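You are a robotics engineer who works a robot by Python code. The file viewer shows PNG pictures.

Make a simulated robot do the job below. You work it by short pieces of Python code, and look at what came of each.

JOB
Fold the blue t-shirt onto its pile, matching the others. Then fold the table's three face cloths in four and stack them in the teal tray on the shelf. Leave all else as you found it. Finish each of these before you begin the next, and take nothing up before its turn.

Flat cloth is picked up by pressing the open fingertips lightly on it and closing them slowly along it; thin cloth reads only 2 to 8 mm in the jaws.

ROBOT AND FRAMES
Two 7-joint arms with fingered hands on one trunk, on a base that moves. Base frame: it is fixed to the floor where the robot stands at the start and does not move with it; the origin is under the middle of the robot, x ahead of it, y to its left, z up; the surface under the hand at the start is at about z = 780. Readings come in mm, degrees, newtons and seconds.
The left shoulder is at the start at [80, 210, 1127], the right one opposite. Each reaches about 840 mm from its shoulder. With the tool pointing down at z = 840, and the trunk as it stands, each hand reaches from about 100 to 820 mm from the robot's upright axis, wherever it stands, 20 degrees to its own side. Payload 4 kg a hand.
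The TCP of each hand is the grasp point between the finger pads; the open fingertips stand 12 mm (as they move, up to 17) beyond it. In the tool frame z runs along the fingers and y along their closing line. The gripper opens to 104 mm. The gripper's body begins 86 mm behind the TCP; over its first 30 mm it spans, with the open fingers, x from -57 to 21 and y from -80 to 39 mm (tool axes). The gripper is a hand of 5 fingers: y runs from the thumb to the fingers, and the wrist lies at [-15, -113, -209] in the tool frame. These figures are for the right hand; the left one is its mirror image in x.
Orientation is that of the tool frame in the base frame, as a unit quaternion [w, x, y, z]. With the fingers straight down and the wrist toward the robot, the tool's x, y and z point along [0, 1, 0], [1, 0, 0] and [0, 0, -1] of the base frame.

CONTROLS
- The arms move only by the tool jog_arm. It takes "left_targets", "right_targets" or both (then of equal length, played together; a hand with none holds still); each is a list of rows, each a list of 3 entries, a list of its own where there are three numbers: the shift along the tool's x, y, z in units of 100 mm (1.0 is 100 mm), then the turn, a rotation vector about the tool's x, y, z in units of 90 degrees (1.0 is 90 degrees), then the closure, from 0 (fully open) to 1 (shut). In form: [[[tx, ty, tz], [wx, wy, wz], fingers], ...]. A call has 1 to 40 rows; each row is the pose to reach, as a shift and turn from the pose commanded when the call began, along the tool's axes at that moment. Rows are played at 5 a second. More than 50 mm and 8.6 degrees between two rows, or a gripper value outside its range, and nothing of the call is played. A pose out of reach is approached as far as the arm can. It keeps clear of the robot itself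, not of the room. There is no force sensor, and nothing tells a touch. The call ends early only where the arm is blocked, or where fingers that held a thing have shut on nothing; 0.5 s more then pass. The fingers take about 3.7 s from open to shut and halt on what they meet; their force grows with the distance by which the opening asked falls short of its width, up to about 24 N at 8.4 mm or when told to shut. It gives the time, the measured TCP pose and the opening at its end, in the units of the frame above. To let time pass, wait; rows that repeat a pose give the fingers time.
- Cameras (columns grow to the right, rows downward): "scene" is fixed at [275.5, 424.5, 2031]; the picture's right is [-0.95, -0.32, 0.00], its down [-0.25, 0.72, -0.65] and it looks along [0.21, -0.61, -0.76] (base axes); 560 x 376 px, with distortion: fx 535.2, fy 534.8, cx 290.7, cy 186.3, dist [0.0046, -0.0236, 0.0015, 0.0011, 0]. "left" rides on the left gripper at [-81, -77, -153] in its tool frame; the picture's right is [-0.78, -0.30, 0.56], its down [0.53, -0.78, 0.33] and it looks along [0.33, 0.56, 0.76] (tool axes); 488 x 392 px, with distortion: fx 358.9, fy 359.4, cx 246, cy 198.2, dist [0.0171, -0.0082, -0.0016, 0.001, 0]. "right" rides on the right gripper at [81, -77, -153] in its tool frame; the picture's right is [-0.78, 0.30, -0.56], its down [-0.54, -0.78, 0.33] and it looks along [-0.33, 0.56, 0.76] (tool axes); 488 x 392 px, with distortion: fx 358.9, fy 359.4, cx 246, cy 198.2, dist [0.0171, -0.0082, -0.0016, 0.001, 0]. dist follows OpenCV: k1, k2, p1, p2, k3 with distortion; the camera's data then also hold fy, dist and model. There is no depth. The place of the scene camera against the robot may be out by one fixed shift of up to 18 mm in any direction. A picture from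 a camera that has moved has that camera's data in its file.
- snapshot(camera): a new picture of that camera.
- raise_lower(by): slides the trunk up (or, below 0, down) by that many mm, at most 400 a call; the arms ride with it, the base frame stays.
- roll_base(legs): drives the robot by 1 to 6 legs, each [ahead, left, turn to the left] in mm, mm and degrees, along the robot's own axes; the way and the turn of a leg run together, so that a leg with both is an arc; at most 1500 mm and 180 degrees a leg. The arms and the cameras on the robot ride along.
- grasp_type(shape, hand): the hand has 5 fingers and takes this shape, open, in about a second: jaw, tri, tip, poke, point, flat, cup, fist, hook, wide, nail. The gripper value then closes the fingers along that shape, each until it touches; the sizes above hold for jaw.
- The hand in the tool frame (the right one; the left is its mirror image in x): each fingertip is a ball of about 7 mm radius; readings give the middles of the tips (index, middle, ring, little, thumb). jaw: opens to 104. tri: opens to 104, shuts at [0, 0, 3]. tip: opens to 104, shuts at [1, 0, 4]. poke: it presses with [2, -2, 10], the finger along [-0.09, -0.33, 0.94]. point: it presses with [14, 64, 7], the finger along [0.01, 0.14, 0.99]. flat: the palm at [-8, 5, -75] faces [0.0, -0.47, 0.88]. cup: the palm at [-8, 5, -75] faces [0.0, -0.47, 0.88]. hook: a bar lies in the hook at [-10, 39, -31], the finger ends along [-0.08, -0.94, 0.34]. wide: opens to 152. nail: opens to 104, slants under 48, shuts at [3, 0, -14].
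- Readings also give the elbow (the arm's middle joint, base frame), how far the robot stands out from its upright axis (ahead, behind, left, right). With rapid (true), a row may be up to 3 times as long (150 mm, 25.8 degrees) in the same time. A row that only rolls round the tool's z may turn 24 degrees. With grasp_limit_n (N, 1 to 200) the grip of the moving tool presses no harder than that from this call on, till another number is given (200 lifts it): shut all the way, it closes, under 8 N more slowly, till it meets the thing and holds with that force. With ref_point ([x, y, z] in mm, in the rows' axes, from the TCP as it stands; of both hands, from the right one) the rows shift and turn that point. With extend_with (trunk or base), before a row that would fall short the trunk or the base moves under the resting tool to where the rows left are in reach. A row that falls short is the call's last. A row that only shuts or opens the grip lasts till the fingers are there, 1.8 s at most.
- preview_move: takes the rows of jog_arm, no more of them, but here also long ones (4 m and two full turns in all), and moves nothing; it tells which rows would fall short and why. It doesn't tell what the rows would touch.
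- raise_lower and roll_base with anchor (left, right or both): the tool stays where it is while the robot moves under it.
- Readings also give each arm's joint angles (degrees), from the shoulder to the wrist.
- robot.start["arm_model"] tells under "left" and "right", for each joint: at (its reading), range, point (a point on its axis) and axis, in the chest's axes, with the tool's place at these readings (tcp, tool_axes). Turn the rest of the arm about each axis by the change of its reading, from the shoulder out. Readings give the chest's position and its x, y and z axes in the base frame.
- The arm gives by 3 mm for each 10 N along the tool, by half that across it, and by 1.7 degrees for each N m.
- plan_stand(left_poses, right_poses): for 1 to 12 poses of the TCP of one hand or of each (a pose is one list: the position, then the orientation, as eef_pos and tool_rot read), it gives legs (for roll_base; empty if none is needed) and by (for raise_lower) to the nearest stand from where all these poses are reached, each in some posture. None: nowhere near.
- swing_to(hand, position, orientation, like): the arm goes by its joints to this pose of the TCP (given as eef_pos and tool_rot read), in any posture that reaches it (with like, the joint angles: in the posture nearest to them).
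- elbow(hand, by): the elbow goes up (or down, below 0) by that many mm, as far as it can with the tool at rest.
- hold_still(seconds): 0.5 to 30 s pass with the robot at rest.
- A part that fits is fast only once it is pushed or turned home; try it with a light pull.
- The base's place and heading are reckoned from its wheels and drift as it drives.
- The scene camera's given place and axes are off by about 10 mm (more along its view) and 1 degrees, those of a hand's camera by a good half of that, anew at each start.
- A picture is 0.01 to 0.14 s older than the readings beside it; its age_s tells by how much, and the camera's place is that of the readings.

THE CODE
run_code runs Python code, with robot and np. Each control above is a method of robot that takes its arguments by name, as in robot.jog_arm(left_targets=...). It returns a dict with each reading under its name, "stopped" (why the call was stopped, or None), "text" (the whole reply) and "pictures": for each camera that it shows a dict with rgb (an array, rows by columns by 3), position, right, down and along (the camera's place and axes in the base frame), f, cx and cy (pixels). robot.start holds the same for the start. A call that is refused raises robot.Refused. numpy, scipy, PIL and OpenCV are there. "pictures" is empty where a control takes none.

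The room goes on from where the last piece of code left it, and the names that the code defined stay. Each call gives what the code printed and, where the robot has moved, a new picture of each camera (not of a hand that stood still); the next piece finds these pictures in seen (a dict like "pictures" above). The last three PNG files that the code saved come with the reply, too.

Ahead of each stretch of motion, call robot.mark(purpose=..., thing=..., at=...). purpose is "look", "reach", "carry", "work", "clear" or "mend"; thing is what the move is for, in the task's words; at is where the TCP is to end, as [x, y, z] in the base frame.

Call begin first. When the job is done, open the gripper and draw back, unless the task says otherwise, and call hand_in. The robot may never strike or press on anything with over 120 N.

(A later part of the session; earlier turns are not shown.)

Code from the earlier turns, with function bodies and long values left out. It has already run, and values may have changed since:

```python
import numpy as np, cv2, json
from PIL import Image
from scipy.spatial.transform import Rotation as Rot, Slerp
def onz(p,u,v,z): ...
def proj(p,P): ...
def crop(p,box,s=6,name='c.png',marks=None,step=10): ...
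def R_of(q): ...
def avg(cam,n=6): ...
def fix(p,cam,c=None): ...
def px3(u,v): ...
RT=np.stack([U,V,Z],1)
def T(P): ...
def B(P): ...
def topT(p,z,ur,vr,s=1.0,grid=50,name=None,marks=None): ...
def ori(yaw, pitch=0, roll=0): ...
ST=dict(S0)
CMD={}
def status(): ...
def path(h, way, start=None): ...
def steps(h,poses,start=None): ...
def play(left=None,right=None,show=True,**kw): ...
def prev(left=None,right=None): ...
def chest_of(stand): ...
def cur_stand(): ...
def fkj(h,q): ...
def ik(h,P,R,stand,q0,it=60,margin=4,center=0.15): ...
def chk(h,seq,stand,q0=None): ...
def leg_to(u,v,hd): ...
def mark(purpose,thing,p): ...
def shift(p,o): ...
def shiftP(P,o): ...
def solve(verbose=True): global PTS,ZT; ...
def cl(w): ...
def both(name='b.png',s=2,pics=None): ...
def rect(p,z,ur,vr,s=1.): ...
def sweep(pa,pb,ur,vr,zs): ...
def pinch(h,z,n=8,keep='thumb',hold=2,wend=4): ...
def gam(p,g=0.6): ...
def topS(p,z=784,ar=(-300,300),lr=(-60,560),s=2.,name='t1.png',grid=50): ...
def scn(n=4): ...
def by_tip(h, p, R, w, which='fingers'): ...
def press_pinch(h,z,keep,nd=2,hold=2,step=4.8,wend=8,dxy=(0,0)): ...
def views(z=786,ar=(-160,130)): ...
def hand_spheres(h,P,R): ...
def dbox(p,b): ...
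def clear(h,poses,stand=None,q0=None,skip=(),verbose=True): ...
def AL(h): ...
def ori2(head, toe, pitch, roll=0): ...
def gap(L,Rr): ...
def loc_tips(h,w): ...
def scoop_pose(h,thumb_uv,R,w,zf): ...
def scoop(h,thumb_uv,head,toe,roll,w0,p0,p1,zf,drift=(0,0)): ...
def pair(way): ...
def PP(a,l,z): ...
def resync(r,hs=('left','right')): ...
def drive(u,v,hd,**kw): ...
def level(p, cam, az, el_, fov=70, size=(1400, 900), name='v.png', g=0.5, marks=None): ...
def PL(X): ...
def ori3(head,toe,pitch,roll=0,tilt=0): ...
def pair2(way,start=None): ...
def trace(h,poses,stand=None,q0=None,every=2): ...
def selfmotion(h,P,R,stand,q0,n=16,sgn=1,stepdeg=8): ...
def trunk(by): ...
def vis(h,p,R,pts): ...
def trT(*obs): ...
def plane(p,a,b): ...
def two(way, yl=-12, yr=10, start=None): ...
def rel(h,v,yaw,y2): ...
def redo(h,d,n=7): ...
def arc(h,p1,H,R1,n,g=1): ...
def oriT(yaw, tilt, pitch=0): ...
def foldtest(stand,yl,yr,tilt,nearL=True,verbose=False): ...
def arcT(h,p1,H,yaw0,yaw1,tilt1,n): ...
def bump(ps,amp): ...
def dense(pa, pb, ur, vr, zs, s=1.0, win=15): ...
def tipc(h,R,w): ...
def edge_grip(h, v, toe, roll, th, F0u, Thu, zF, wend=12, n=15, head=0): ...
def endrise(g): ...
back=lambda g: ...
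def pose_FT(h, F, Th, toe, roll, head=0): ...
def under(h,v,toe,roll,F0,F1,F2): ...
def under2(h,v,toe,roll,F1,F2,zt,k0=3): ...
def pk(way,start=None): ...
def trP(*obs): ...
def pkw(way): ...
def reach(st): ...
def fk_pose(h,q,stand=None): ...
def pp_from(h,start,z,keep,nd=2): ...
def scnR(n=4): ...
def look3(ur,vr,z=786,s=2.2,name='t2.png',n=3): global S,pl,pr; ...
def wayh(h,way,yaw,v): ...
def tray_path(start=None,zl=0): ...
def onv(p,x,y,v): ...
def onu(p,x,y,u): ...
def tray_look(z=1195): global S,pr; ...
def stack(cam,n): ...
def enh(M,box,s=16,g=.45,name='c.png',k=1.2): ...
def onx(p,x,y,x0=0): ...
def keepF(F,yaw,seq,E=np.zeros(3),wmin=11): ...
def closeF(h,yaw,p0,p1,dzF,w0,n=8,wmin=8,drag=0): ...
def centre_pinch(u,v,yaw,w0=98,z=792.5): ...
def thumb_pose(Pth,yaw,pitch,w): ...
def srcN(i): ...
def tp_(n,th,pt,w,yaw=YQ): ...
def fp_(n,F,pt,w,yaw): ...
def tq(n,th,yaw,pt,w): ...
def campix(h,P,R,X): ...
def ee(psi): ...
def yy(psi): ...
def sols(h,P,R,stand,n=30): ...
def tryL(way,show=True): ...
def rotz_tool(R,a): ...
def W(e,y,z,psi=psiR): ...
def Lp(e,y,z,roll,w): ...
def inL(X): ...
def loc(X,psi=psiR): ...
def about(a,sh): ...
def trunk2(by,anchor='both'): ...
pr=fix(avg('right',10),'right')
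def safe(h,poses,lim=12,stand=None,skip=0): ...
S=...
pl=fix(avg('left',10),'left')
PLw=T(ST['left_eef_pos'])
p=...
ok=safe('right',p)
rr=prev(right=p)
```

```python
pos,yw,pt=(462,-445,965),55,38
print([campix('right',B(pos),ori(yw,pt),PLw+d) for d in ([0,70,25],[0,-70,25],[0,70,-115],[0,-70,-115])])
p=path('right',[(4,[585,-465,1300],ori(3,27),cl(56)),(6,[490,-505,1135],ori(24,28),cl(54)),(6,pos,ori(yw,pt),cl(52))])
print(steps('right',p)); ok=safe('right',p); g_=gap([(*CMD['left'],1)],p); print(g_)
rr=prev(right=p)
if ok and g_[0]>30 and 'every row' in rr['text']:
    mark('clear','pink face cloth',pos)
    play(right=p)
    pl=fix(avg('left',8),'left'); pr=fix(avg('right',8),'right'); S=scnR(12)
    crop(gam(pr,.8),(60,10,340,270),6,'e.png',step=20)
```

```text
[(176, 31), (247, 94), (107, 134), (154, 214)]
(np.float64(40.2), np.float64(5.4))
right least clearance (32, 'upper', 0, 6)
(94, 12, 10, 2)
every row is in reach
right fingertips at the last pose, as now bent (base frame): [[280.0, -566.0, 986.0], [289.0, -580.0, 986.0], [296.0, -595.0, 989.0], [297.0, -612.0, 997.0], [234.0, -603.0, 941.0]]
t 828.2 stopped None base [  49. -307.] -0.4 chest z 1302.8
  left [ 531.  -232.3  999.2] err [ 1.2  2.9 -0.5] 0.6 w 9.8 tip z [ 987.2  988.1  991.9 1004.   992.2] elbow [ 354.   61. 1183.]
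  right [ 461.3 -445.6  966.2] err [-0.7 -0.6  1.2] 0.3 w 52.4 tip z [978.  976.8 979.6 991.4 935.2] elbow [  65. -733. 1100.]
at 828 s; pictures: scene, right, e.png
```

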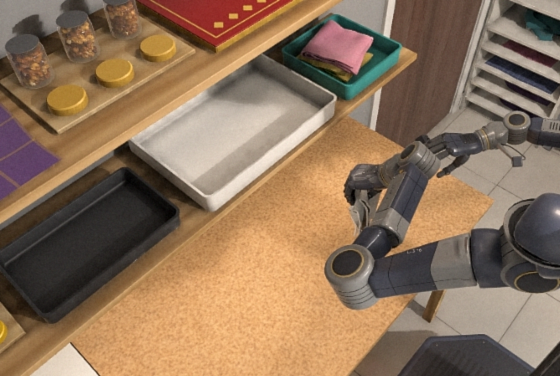

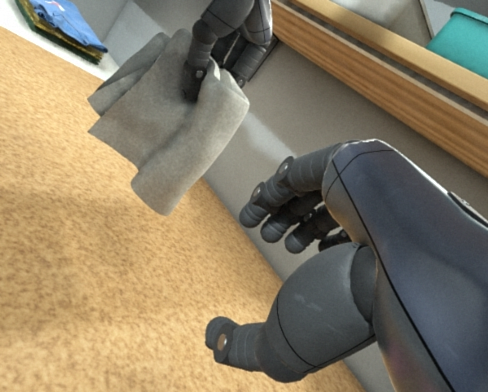

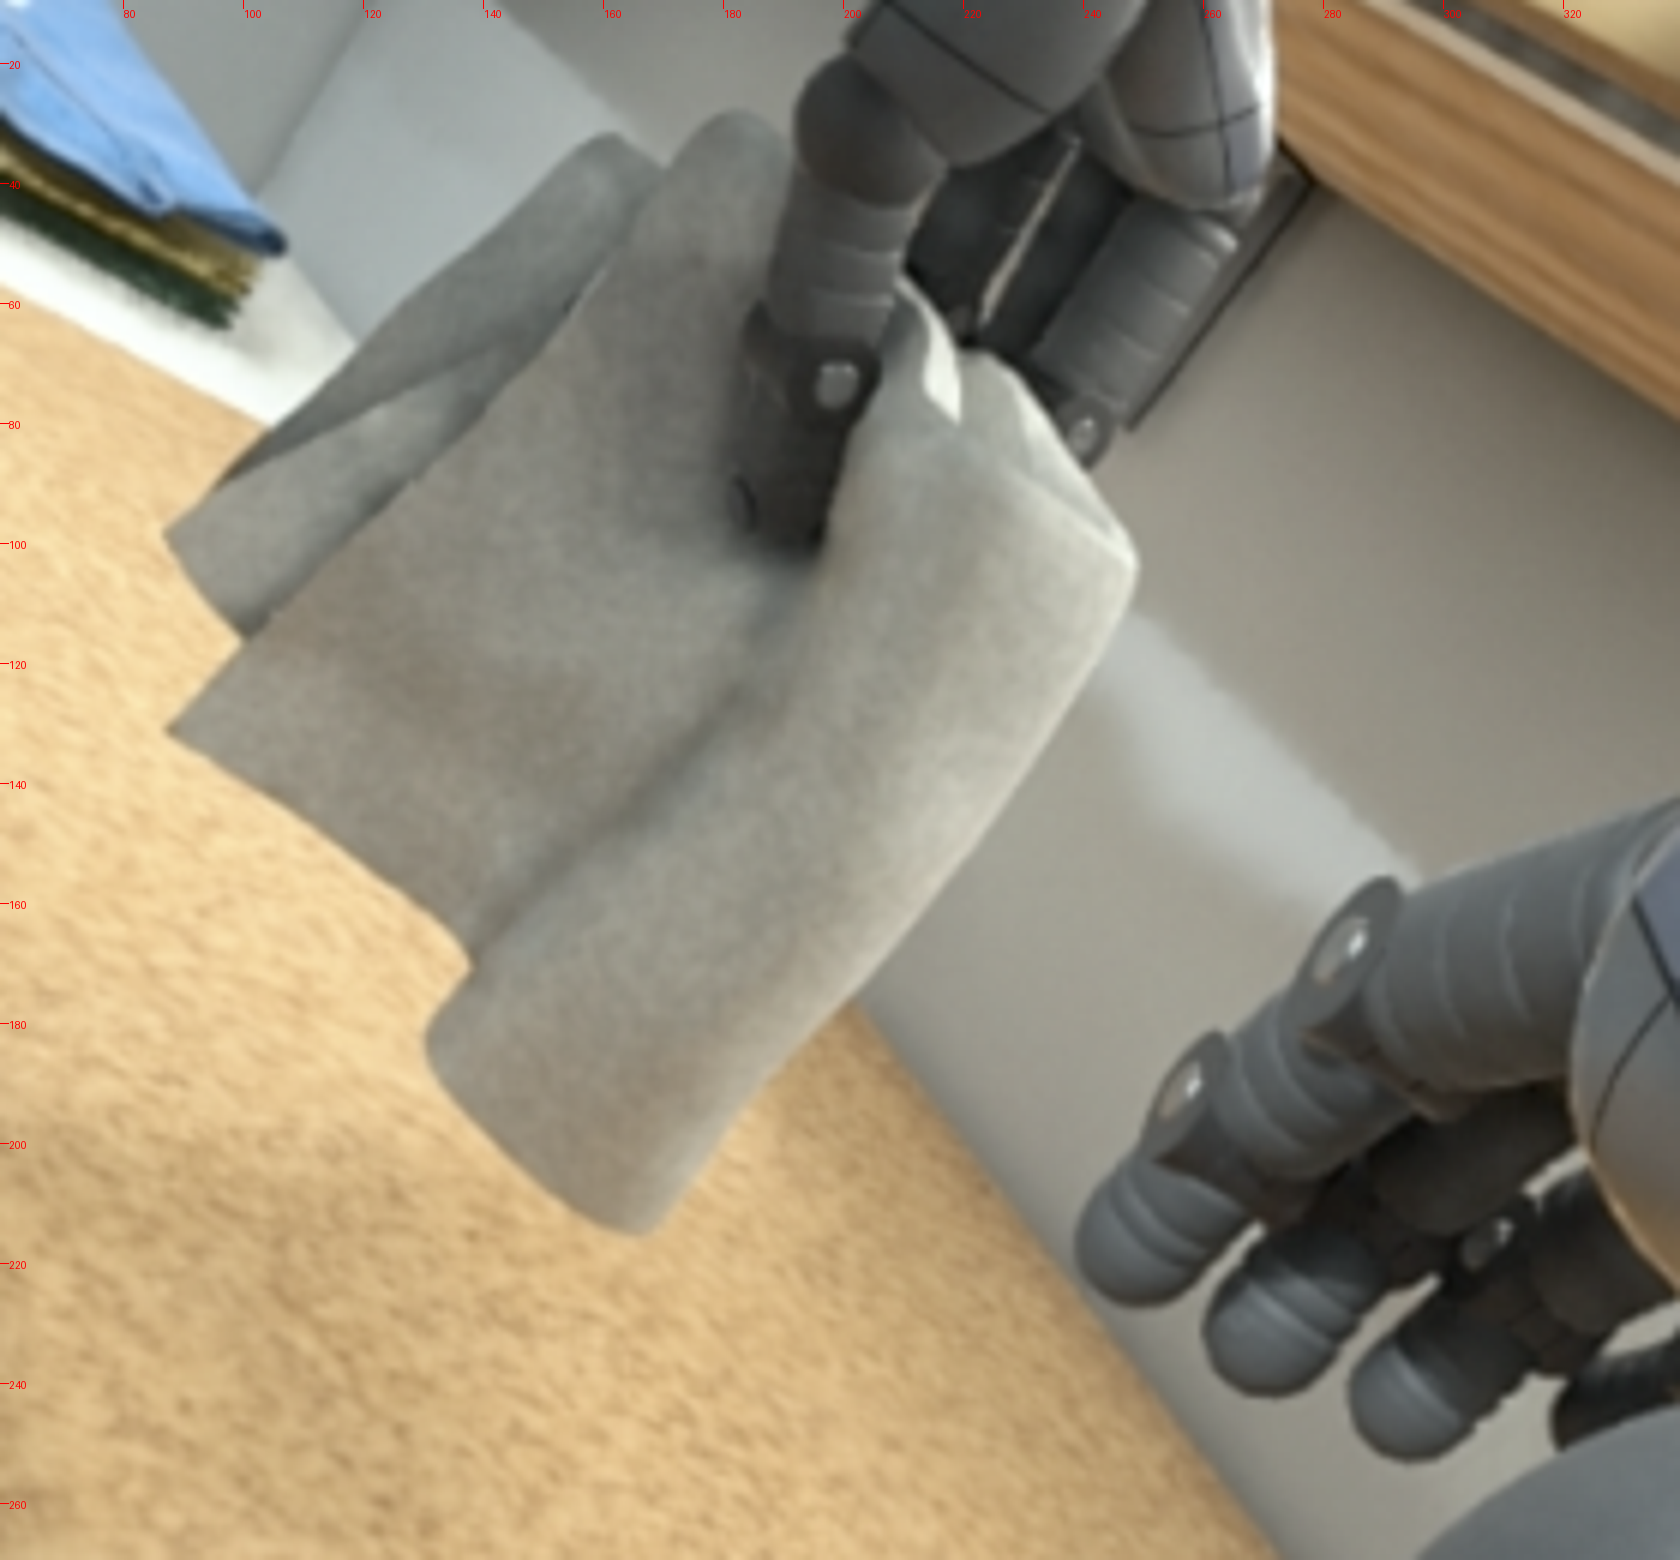

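```python
Pact=np.array(ST['left_eef_pos']); Rq_=R_of(ST['left_tool_rot'])
for nm,ob in [('free corner 1',((pr,87,131),(pl,305,367))),('free corner 2',((pr,86.5,99),(pl,256,382))),('notch',((pr,138,170),(pl,333,286))),('tube near',((pr,131,184),(pl,378,297))),('tube far',((pr,166,215),(pl,404,246))),
              ('kinkL',((pr,249,103),(pl,338,168))),('kinkR',((pr,218,82),(pl,328,243))),('stiff F',((pr,161,32),(pl,135,322),(S,350,208))),('stiff F2',((pr,161,32),(S,350,208))),('stiff T',((pr,182,28),(S,361,200))),('c3',((pr,96,92),(pl,235,372)))]:
    X,e=trT(*ob); print(nm,e,inL(X))
print(status())
```

```text
free corner 1 [1. 1.] [ 36. -46.  94.]
free corner 2 [1.3 1.3] [ 64. -45.  74.]
notch [1.8 1.8] [ -7.  -4. 100.]
tube near [0.7 0.7] [-30. -24. 104.]
tube far [3. 3.] [-64.   2. 110.]
kinkL [0.7 0.7] [-66.  -1. -26.]
kinkR [0.1 0.1] [-48. -27. -24.]
stiff F [2.6 4.8 7. ] [ 70.  -4. -22.]
stiff F2 [4.4 4.4] [ 72.  -1. -24.]
stiff T [0.3 0.3] [ 43. -12. -38.]
c3 [1.9 1.9] [ 73. -35.  66.]
t 828.2 stopped None base [  49. -307.] -0.4 chest z 1302.8
  left [ 531.  -232.3  999.2] err [ 1.2  2.9 -0.5] 0.6 w 9.8 tip z [ 987.2  988.1  991.9 1004.   992.2] elbow [ 354.   61. 1183.]
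  right [ 461.3 -445.6  966.2] err [-0.7 -0.6  1.2] 0.3 w 52.4 tip z [978.  976.8 979.6 991.4 935.2] elbow [  65. -733. 1100.]
None
at 828 s; pictures: none, as the robot has not moved
```

```python
S=scnR(30); pl=fix(avg('left',10),'left'); pr=fix(avg('right',10),'right')
from PIL import ImageDraw
def fromL(x): return Pact+Rq_@np.array(x,float)
def ray_pts(p,px,xs):
    # points on the ray at given tool-z
    out=[]
    A=onz(p,*px,1000.); Bq=onz(p,*px,900.)
    a=Rq_.T@(A-Pact); b=Rq_.T@(Bq-Pact)
    return a,b
def overlay(p,box,sc,pts,name,g=.8):
    I=Image.fromarray(gam(p,g)['rgb']).crop(box).resize(((box[2]-box[0])*sc,(box[3]-box[1])*sc),Image.BICUBIC); d=ImageDraw.Draw(I)
    for nm,x in pts.items():
        q=proj(p,fromL(x))[0]; X=(q[0]+.5-box[0])*sc; Y=(q[1]+.5-box[1])*sc
        d.ellipse([X-5,Y-5,X+5,Y+5],outline=(255,0,0),width=2); d.text((X+7,Y-5),nm,fill=(255,0,0))
    I.save(name)
pts={'c1':(36,-46,94),'c2':(64,-45,74),'sF':(71,-2,-23),'sT':(43,-12,-38),'c3':(73,-35,66),'Ffree?':(70,0,112),'kL':(-66,-1,-26),'tcp':(0,0,0)}
overlay(S,(330,170,400,250),14,pts,'c.png'); overlay(pl,(100,140,430,392),4,pts,'d.png'); overlay(pr,(70,10,270,230),5,pts,'e.png')
```

```text
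at 828 s; pictures: c.png, d.png, e.png
```

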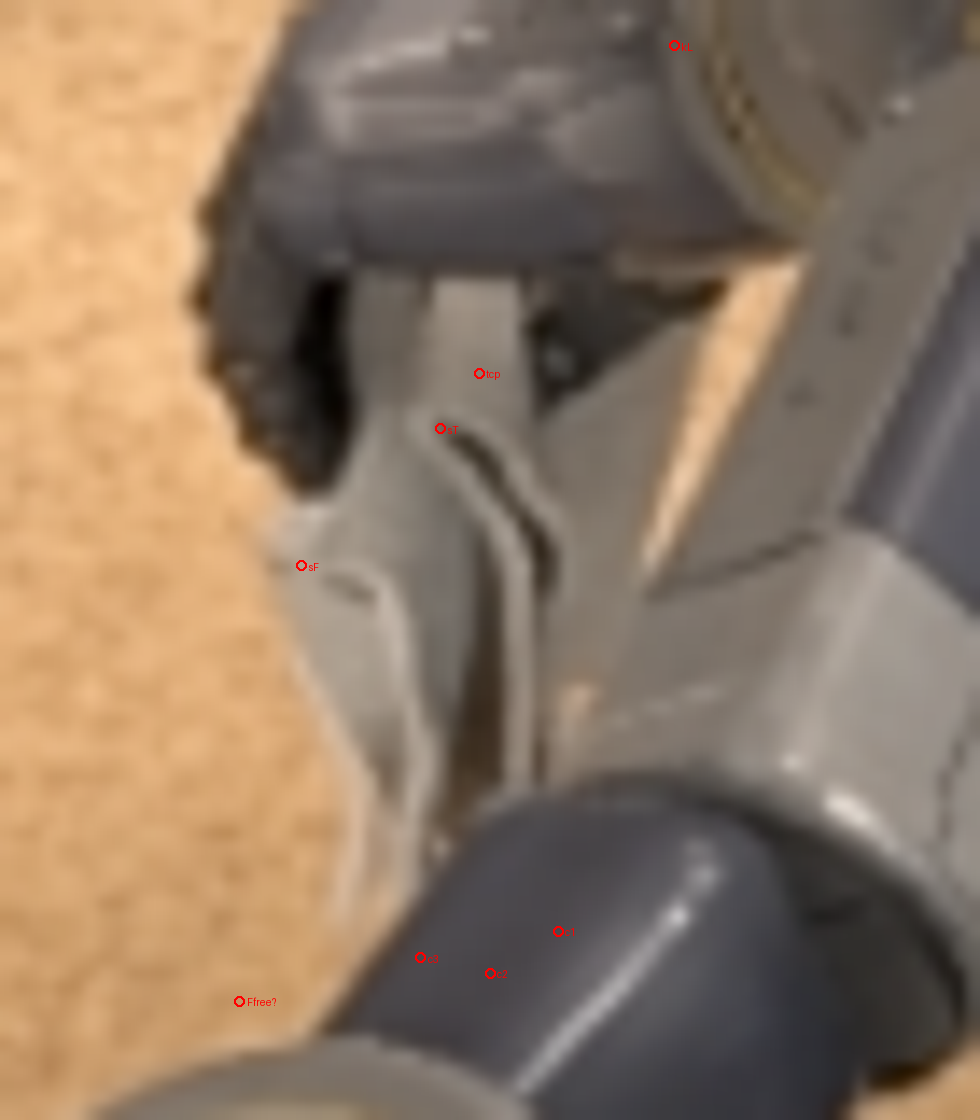

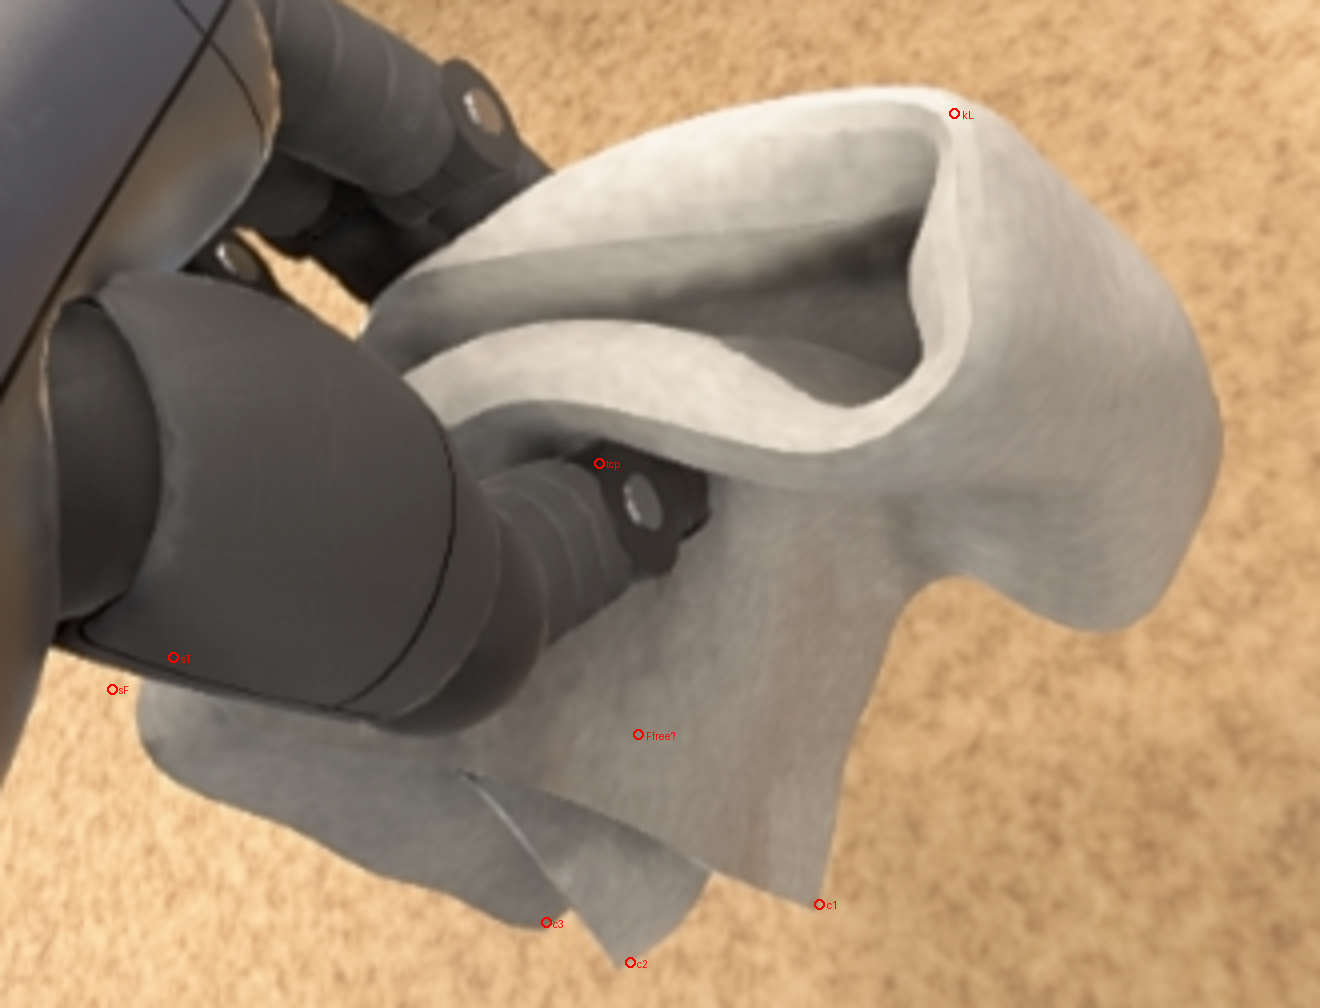

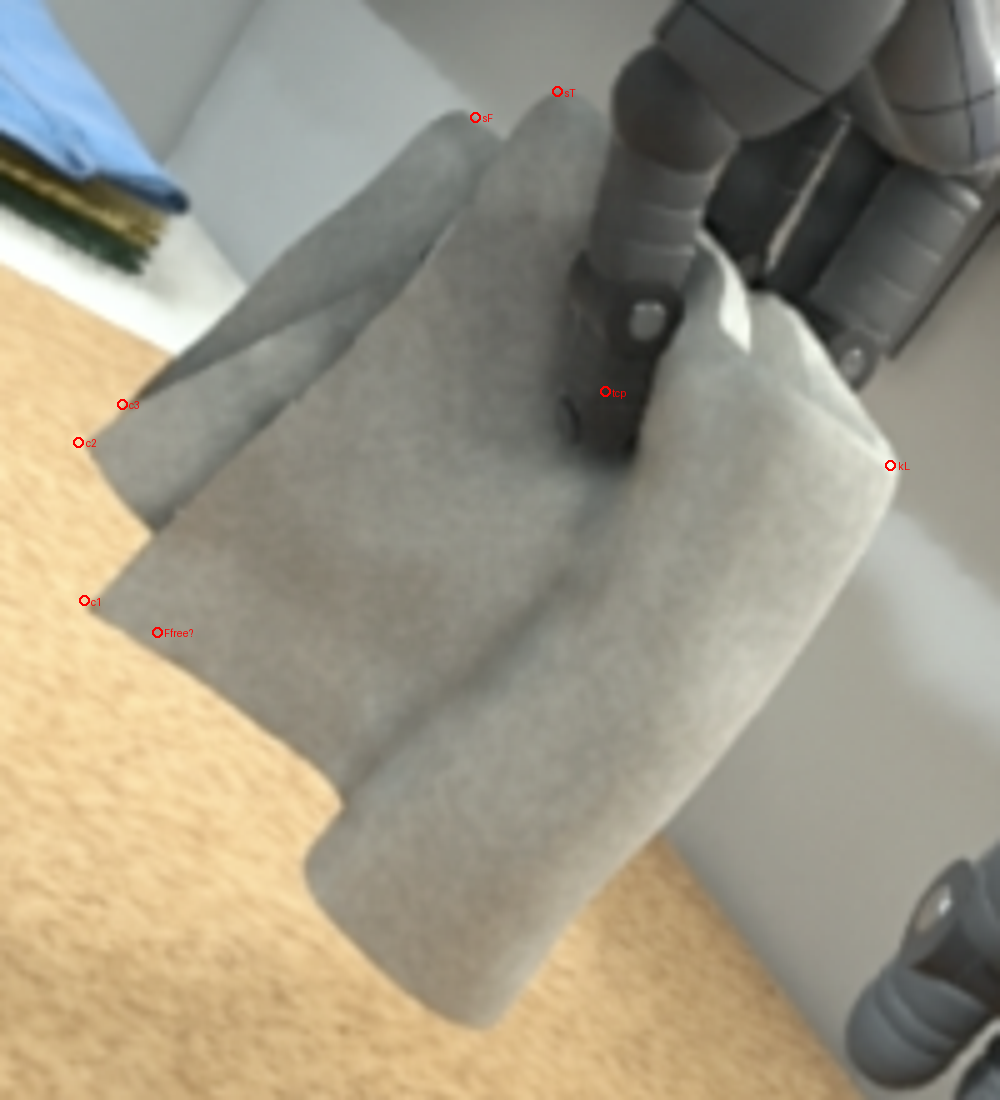

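```python
print(ST['stands out'], robot.start.get('stands out'))
crop(gam(S,.6),(380,230,560,376),8,'c.png',step=10)
for z in (0,):
    print('leg foot',T(onz(S,429,321,0)).round(), 'table corner',T(onz(S,492,200,780)).round())
for z in (150,250,350):
    print(z,[T(onz(S,*px,z)).round()[:2].tolist() for px in ((398,376),(418,343),(432,336),(490,335),(515,352))])
```

```text
[540.0, 270.0, 440.0, 500.0] [610.0, 270.0, 300.0, 510.0]
leg foot [ 355. -592.    0.] table corner [ 329. -630.  780.]
150 [[303.0, -259.0], [318.0, -410.0], [295.0, -467.0], [137.0, -614.0], [37.0, -615.0]]
250 [[292.0, -219.0], [306.0, -361.0], [284.0, -416.0], [135.0, -555.0], [40.0, -556.0]]
350 [[281.0, -179.0], [294.0, -313.0], [274.0, -364.0], [133.0, -496.0], [43.0, -497.0]]
at 828 s; pictures: c.png
```

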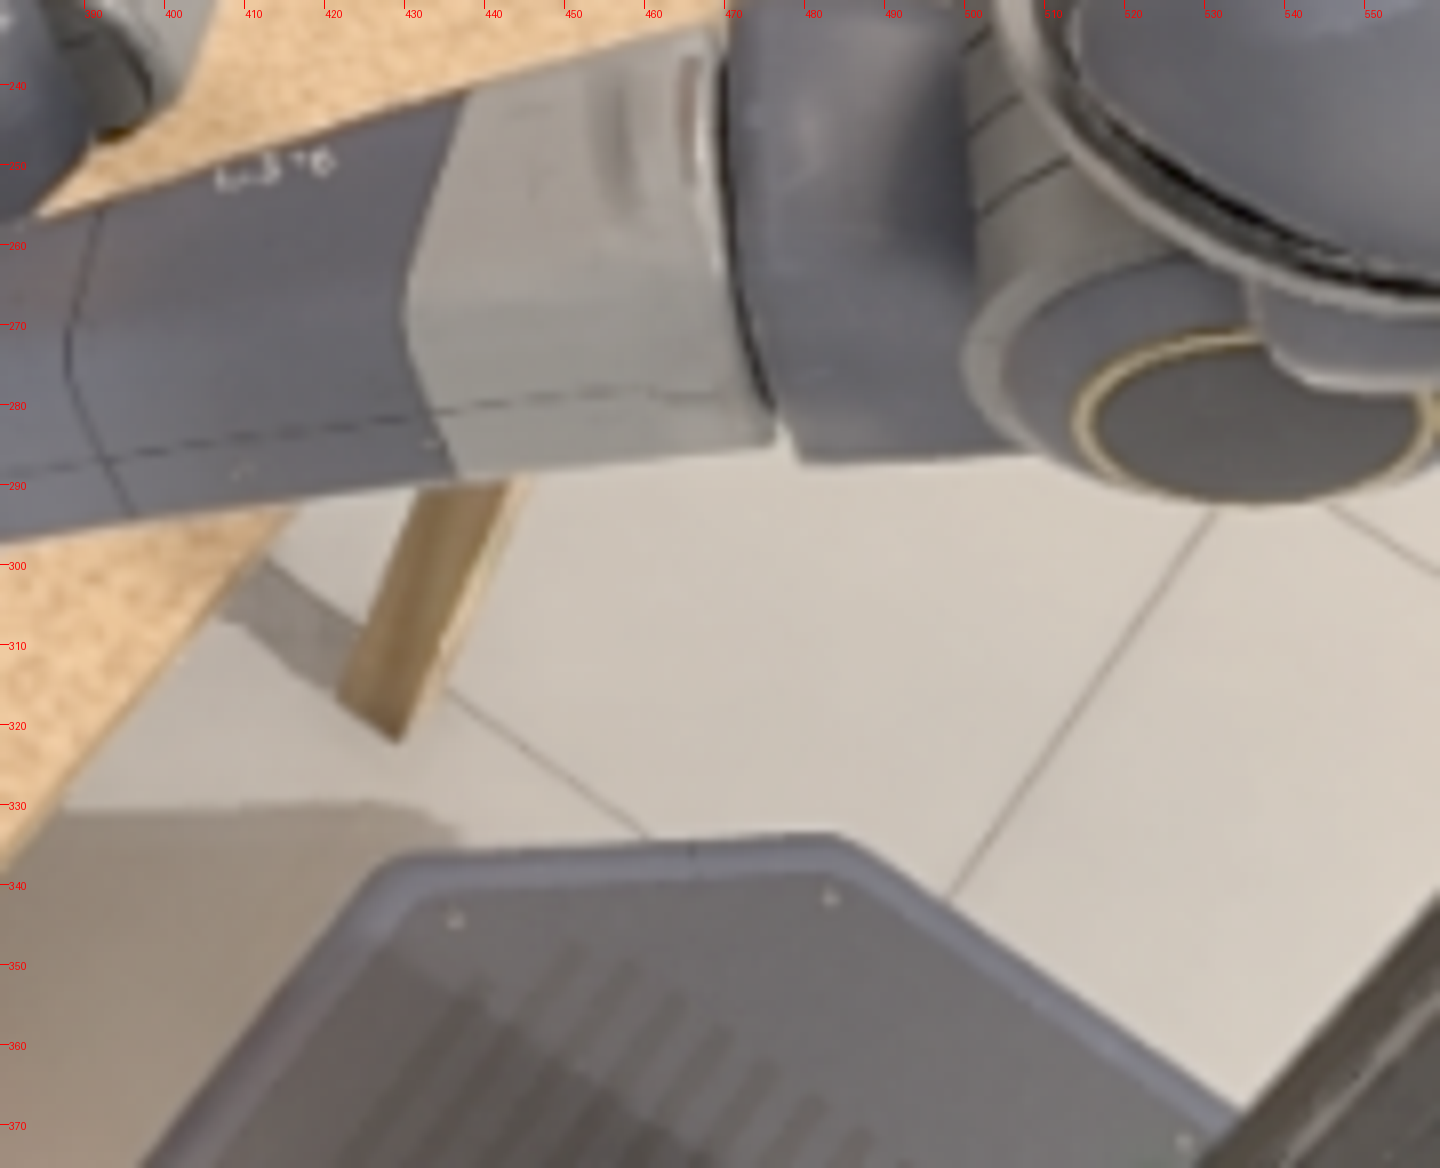

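```python
print(leg_to(49,-307,-22))
st=cur_stand(); s2=(st[0],st[1],-22,st[3])
WV=-434; WY=6
Q=Rot.from_euler('z',-21.6,degrees=True).as_matrix(); c0=np.array([st[0],st[1],0])
P0=B(c0+Q@(T(CMD['left'][0])-c0)); R0_=RT@Q@RT.T@CMD['left'][1]
def lay_path(start=None):
    return path('left',[(6,[510,-426,1155],ori(-5,13),1),(5,[522,WV,1290],ori(3,26),1),(3,[585,WV,1334],ori(WY,33),1),(3,[660,WV,1332],ori(WY,34),1),(4,[725,WV,1321],ori(WY,32),1),
       (4,[768,WV,1305],ori(WY,30),1),(4,[800,WV,1278],ori(WY,27),1),(4,[818,WV,1248],ori(WY,22),1)],start)
pth=lay_path((P0,R0_,1)); clear('left',pth,s2); safe('left',pth,stand=s2)
```

```text
[-0.18862463788458272, -0.10464274346834064, -21.6]
left ik err 12.9 {'shelf': (58, 2, 3), 'upper': (15, 28, 9)} q [  9.  89. -61.  48.  18. -79.  58.]
left least clearance (15, 'upper', 27, 9)
at 828 s; pictures: none, as the robot has not moved
```

```python
mark('carry','white face cloth',[818,WV,1248])
r=drive(49,-307,-22)
def lay_path(start=None):
    return path('left',[(6,[510,-426,1155],ori(-5,13),1),(5,[522,WV,1290],ori(3,26),1),(3,[585,WV,1334],ori(WY,33),1),(3,[660,WV,1332],ori(WY,35),1),(4,[725,WV,1321],ori(WY,34),1),
       (4,[768,WV,1305],ori(WY,33),1),(4,[800,WV,1278],ori(WY,30),1),(4,[818,WV,1248],ori(WY,24),1)],start)
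pth=lay_path(); print(steps('left',pth)); clear('left',pth); safe('left',pth); print(gap(pth,[(*CMD['right'],0)]))
rr=prev(left=pth)
```

```text
t 829.6 stopped None base [  47. -309.] -22.6 chest z 1302.8
  left [ 524.1 -417.8  999.6] err [ 2.1  2.3 -0.5] 0.6 w 9.6 tip z [ 987.6  989.7  992.3 1004.5  992.2] elbow [ 469.  -80. 1183.]
  right [ 380.2 -590.1  966.5] err [-0.8 -0.3  1.2] 0.3 w 52.2 tip z [978.3 977.1 979.9 991.7 935.5] elbow [ -94. -709. 1100.]
[-0.18862463788458272, -0.10464274346834064, -21.6] [530.0, 270.0, 440.0, 500.0]
(np.float64(33.9), np.float64(3.1))
left ik err 13.7 {'shelf': (59, 2, 3), 'upper': (26, 18, 6)} q [ 10.  88. -61.  51.  16. -79.  59.]
left least clearance (26, 'upper', 18, 6)
(111, 0, 10, 2)
every row is in reach
left fingertips at the last pose, as now bent (base frame): [[608.0, -721.0, 1250.0], [610.0, -702.0, 1251.0], [609.0, -684.0, 1251.0], [610.0, -669.0, 1263.0], [587.0, -714.0, 1245.0]]
at 830 s; pictures: scene, right, left
```

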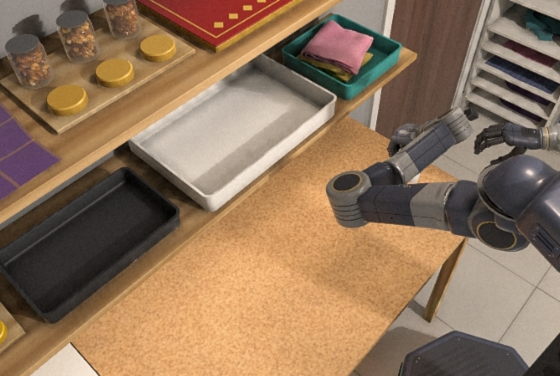

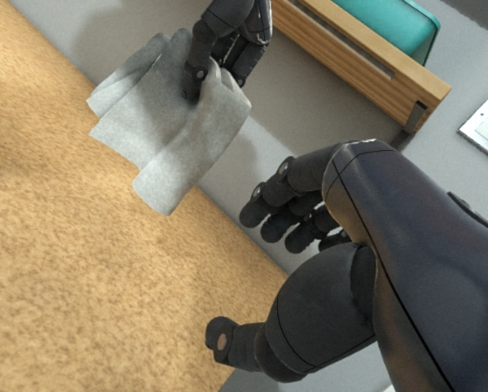

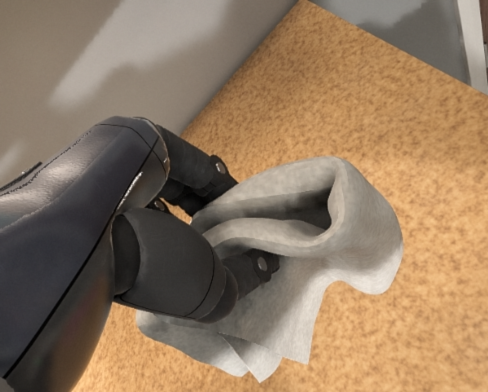

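```python
def tray_lookL(z=1220):
    global S,pl
    S=scnR(16); pl=fix(avg('left',8),'left')
    A=topT(gam(pl,.6),z,(650,900),(-560,-300),s=3); C=topT(gam(S,.6),z,(650,900),(-560,-300),s=3)
    I=Image.new('RGB',(A.width*2,A.height)); I.paste(A,(0,0)); I.paste(C,(A.width,0)); I.save('t2.png')
    crop(gam(pl,.6),(80,90,488,392),4,'d.png',step=20)
play(left=pth[:14]); tray_lookL(); crop(gam(S,.7),(290,0,450,130),9,'c.png'); print(ST['left_joint angles'])
```

```text
t 836.9 stopped None base [  47. -309.] -22.5 chest z 1303.4
  left [ 587.2 -429.  1333.7] err [ 2.2  5.  -0.3] 0.8 w 9.8 tip z [1331.4 1330.4 1331.1 1341.6 1324.5] elbow [ 287. -396. 1164.]
  right [ 380.9 -589.6  966.4] err [-0.1  0.2  1.1] 0.3 w 52.2 tip z [978.2 977.  979.8 991.6 935.4] elbow [ -93. -708. 1101.]
[-48.0, 66.2, 13.8, 96.6, -70.5, -92.5, 13.2]
at 837 s; pictures: scene, left, t2.png, d.png, c.png
```

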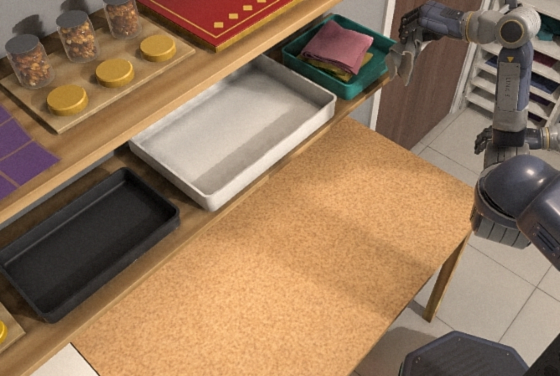

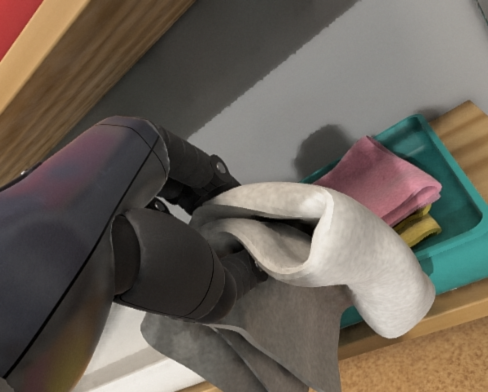

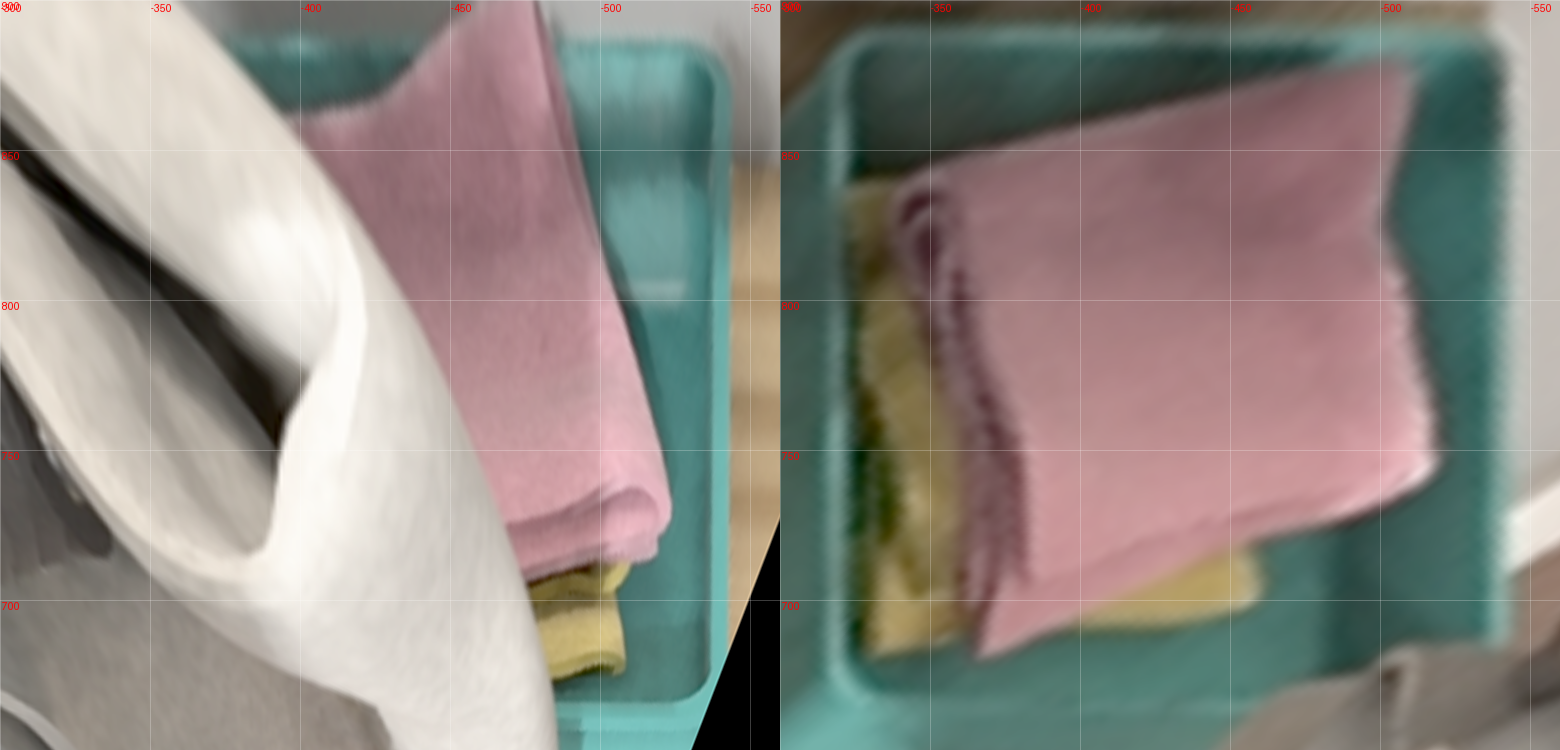

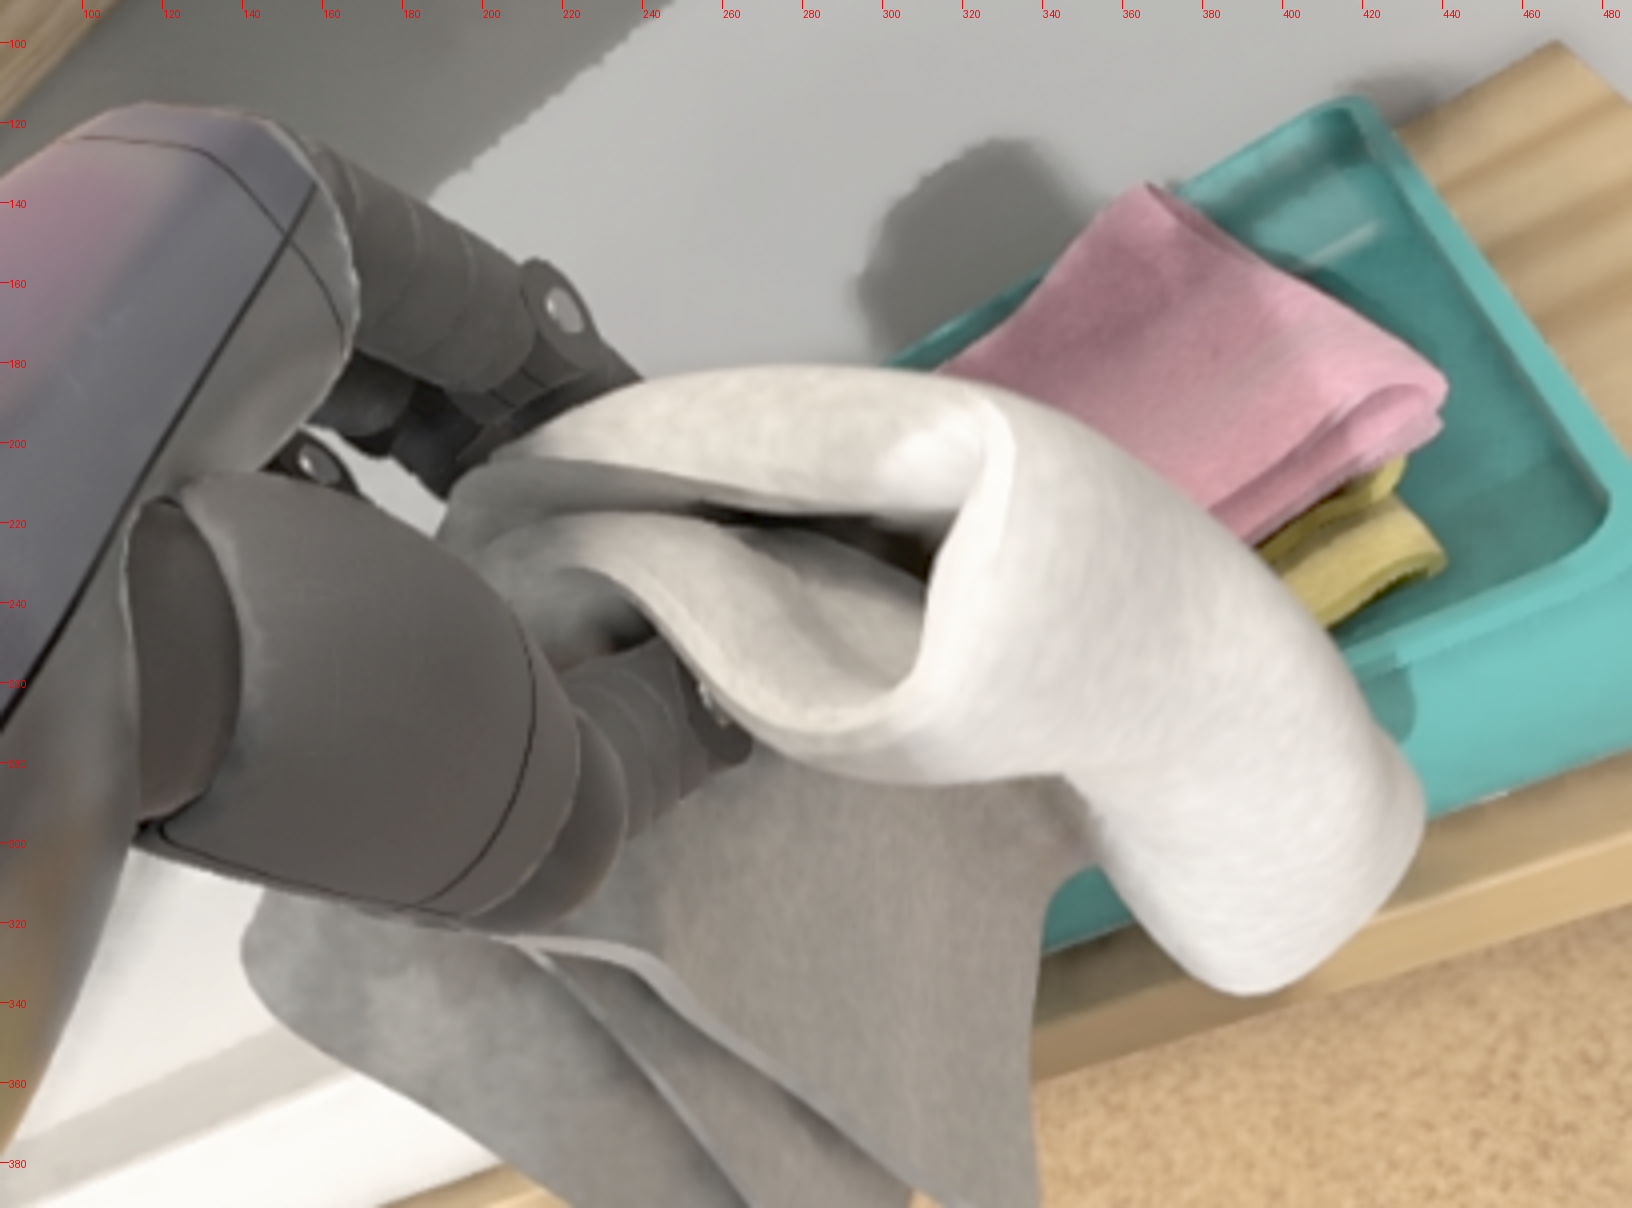

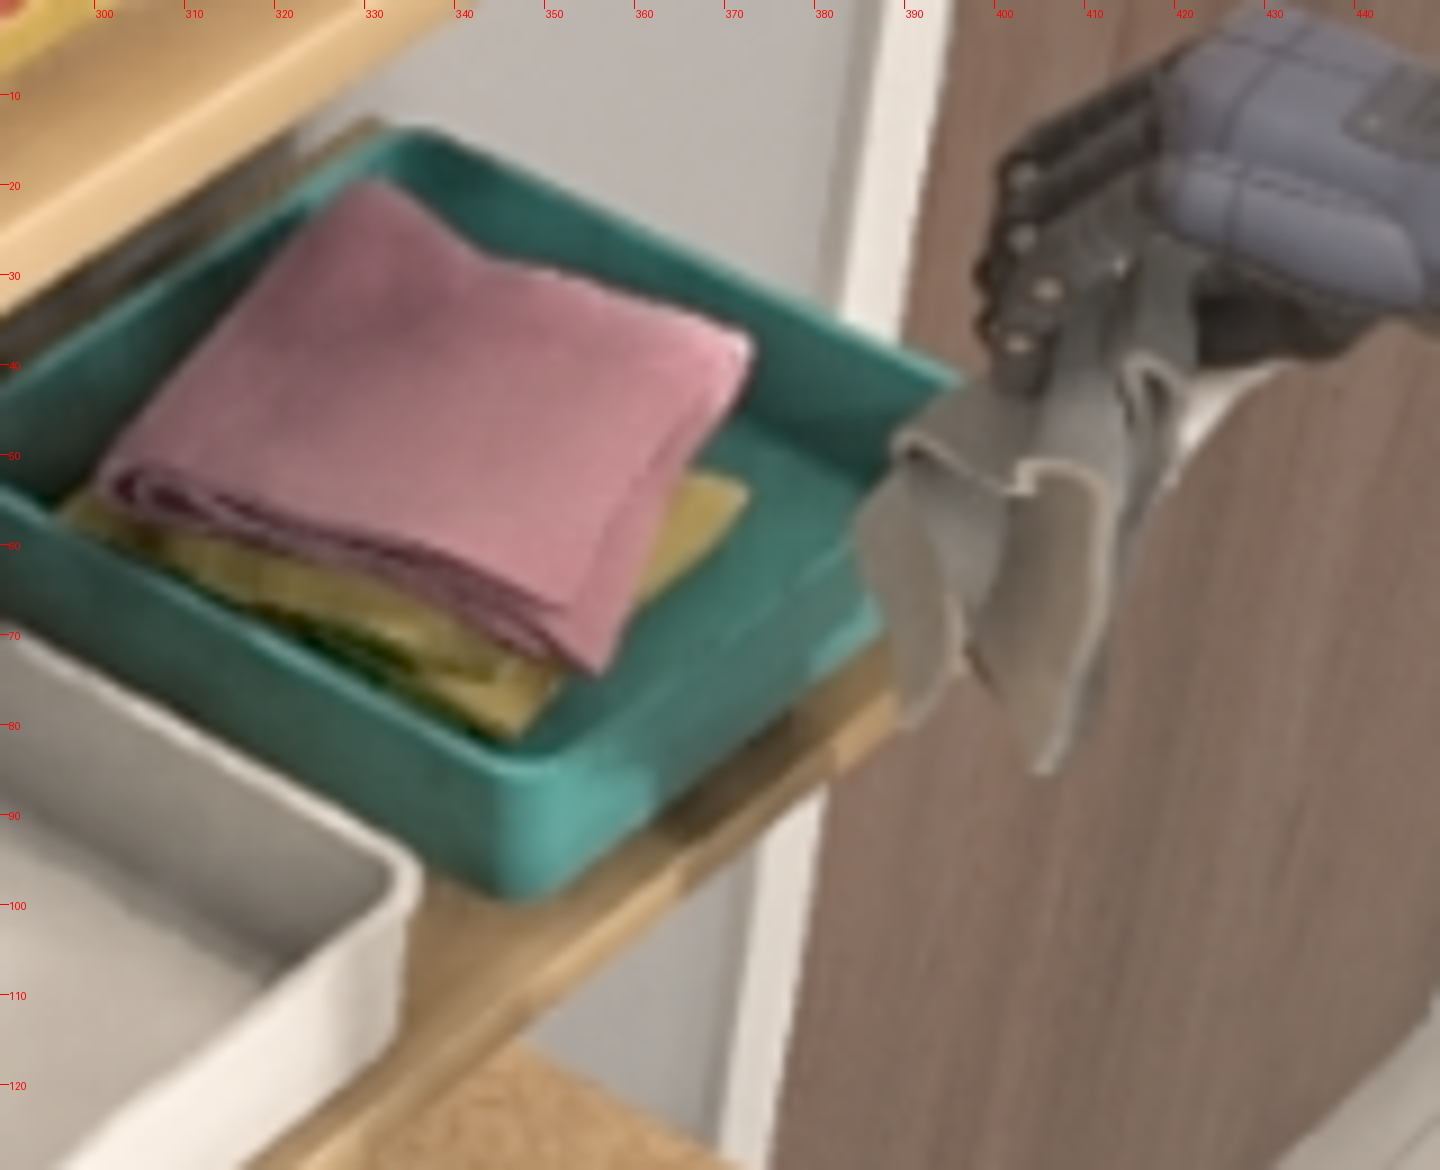

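```python
S=scnR(50); pl=fix(avg('left',10),'left')
crop(gam(S,.8),(375,20,445,95),18,'c.png')
Pact=np.array(ST['left_eef_pos']); Rq_=R_of(ST['left_tool_rot']); Pt=T(Pact)
for nm,px in dict(A0=(389,49),A1=(385,58),A2=(390,80),B1=(395.5,67),C1=(403,54),C2=(403,51),C3=(411.5,54),C4=(405.5,85),T0=(416,40),T1=(420.5,46),T2=(419,55)).items():
    print(nm,[(onv(S,*px,Pt[1]+dv)-Pt).round().tolist() for dv in (45,60,75)])
print('tube',[(T(onz(pl,*px,1222))-Pt).round().tolist() for px in ((392,337),(435,293),(355,305))])
print('lobe',trT((pl,140,325),(S,389,49)),trT((pl,140,325),(S,404,51)), Pt)
```

```text
A0 [[25.0, 45.0, -17.0], [16.0, 60.0, -5.0], [7.0, 75.0, 7.0]]
A1 [[32.0, 45.0, -45.0], [23.0, 60.0, -32.0], [14.0, 75.0, -20.0]]
A2 [[10.0, 45.0, -97.0], [1.0, 60.0, -83.0], [-7.0, 75.0, -70.0]]
B1 [[1.0, 45.0, -55.0], [-7.0, 60.0, -42.0], [-16.0, 75.0, -29.0]]
C1 [[-12.0, 45.0, -13.0], [-20.0, 60.0, -1.0], [-28.0, 75.0, 11.0]]
C2 [[-11.0, 45.0, -6.0], [-19.0, 60.0, 6.0], [-27.0, 75.0, 18.0]]
C3 [[-32.0, 45.0, -3.0], [-40.0, 60.0, 9.0], [-48.0, 75.0, 21.0]]
C4 [[-32.0, 45.0, -89.0], [-40.0, 60.0, -75.0], [-48.0, 75.0, -62.0]]
T0 [[-36.0, 45.0, 34.0], [-44.0, 60.0, 46.0], [-52.0, 75.0, 57.0]]
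T1 [[-49.0, 45.0, 25.0], [-57.0, 60.0, 37.0], [-64.0, 75.0, 48.0]]
T2 [[-50.0, 45.0, 3.0], [-58.0, 60.0, 15.0], [-65.0, 75.0, 26.0]]
tube [[13.0, -26.0, -112.0], [35.0, -59.0, -112.0], [49.0, -3.0, -112.0]]
lobe (array([ 582.5, -344.3, 1340.1]), array([10.6, 10.6])) (array([ 561.8, -363.5, 1344. ]), array([2.1, 2.1])) [ 587.15003865 -428.96004723 1333.7       ]
at 838 s; pictures: c.png
```

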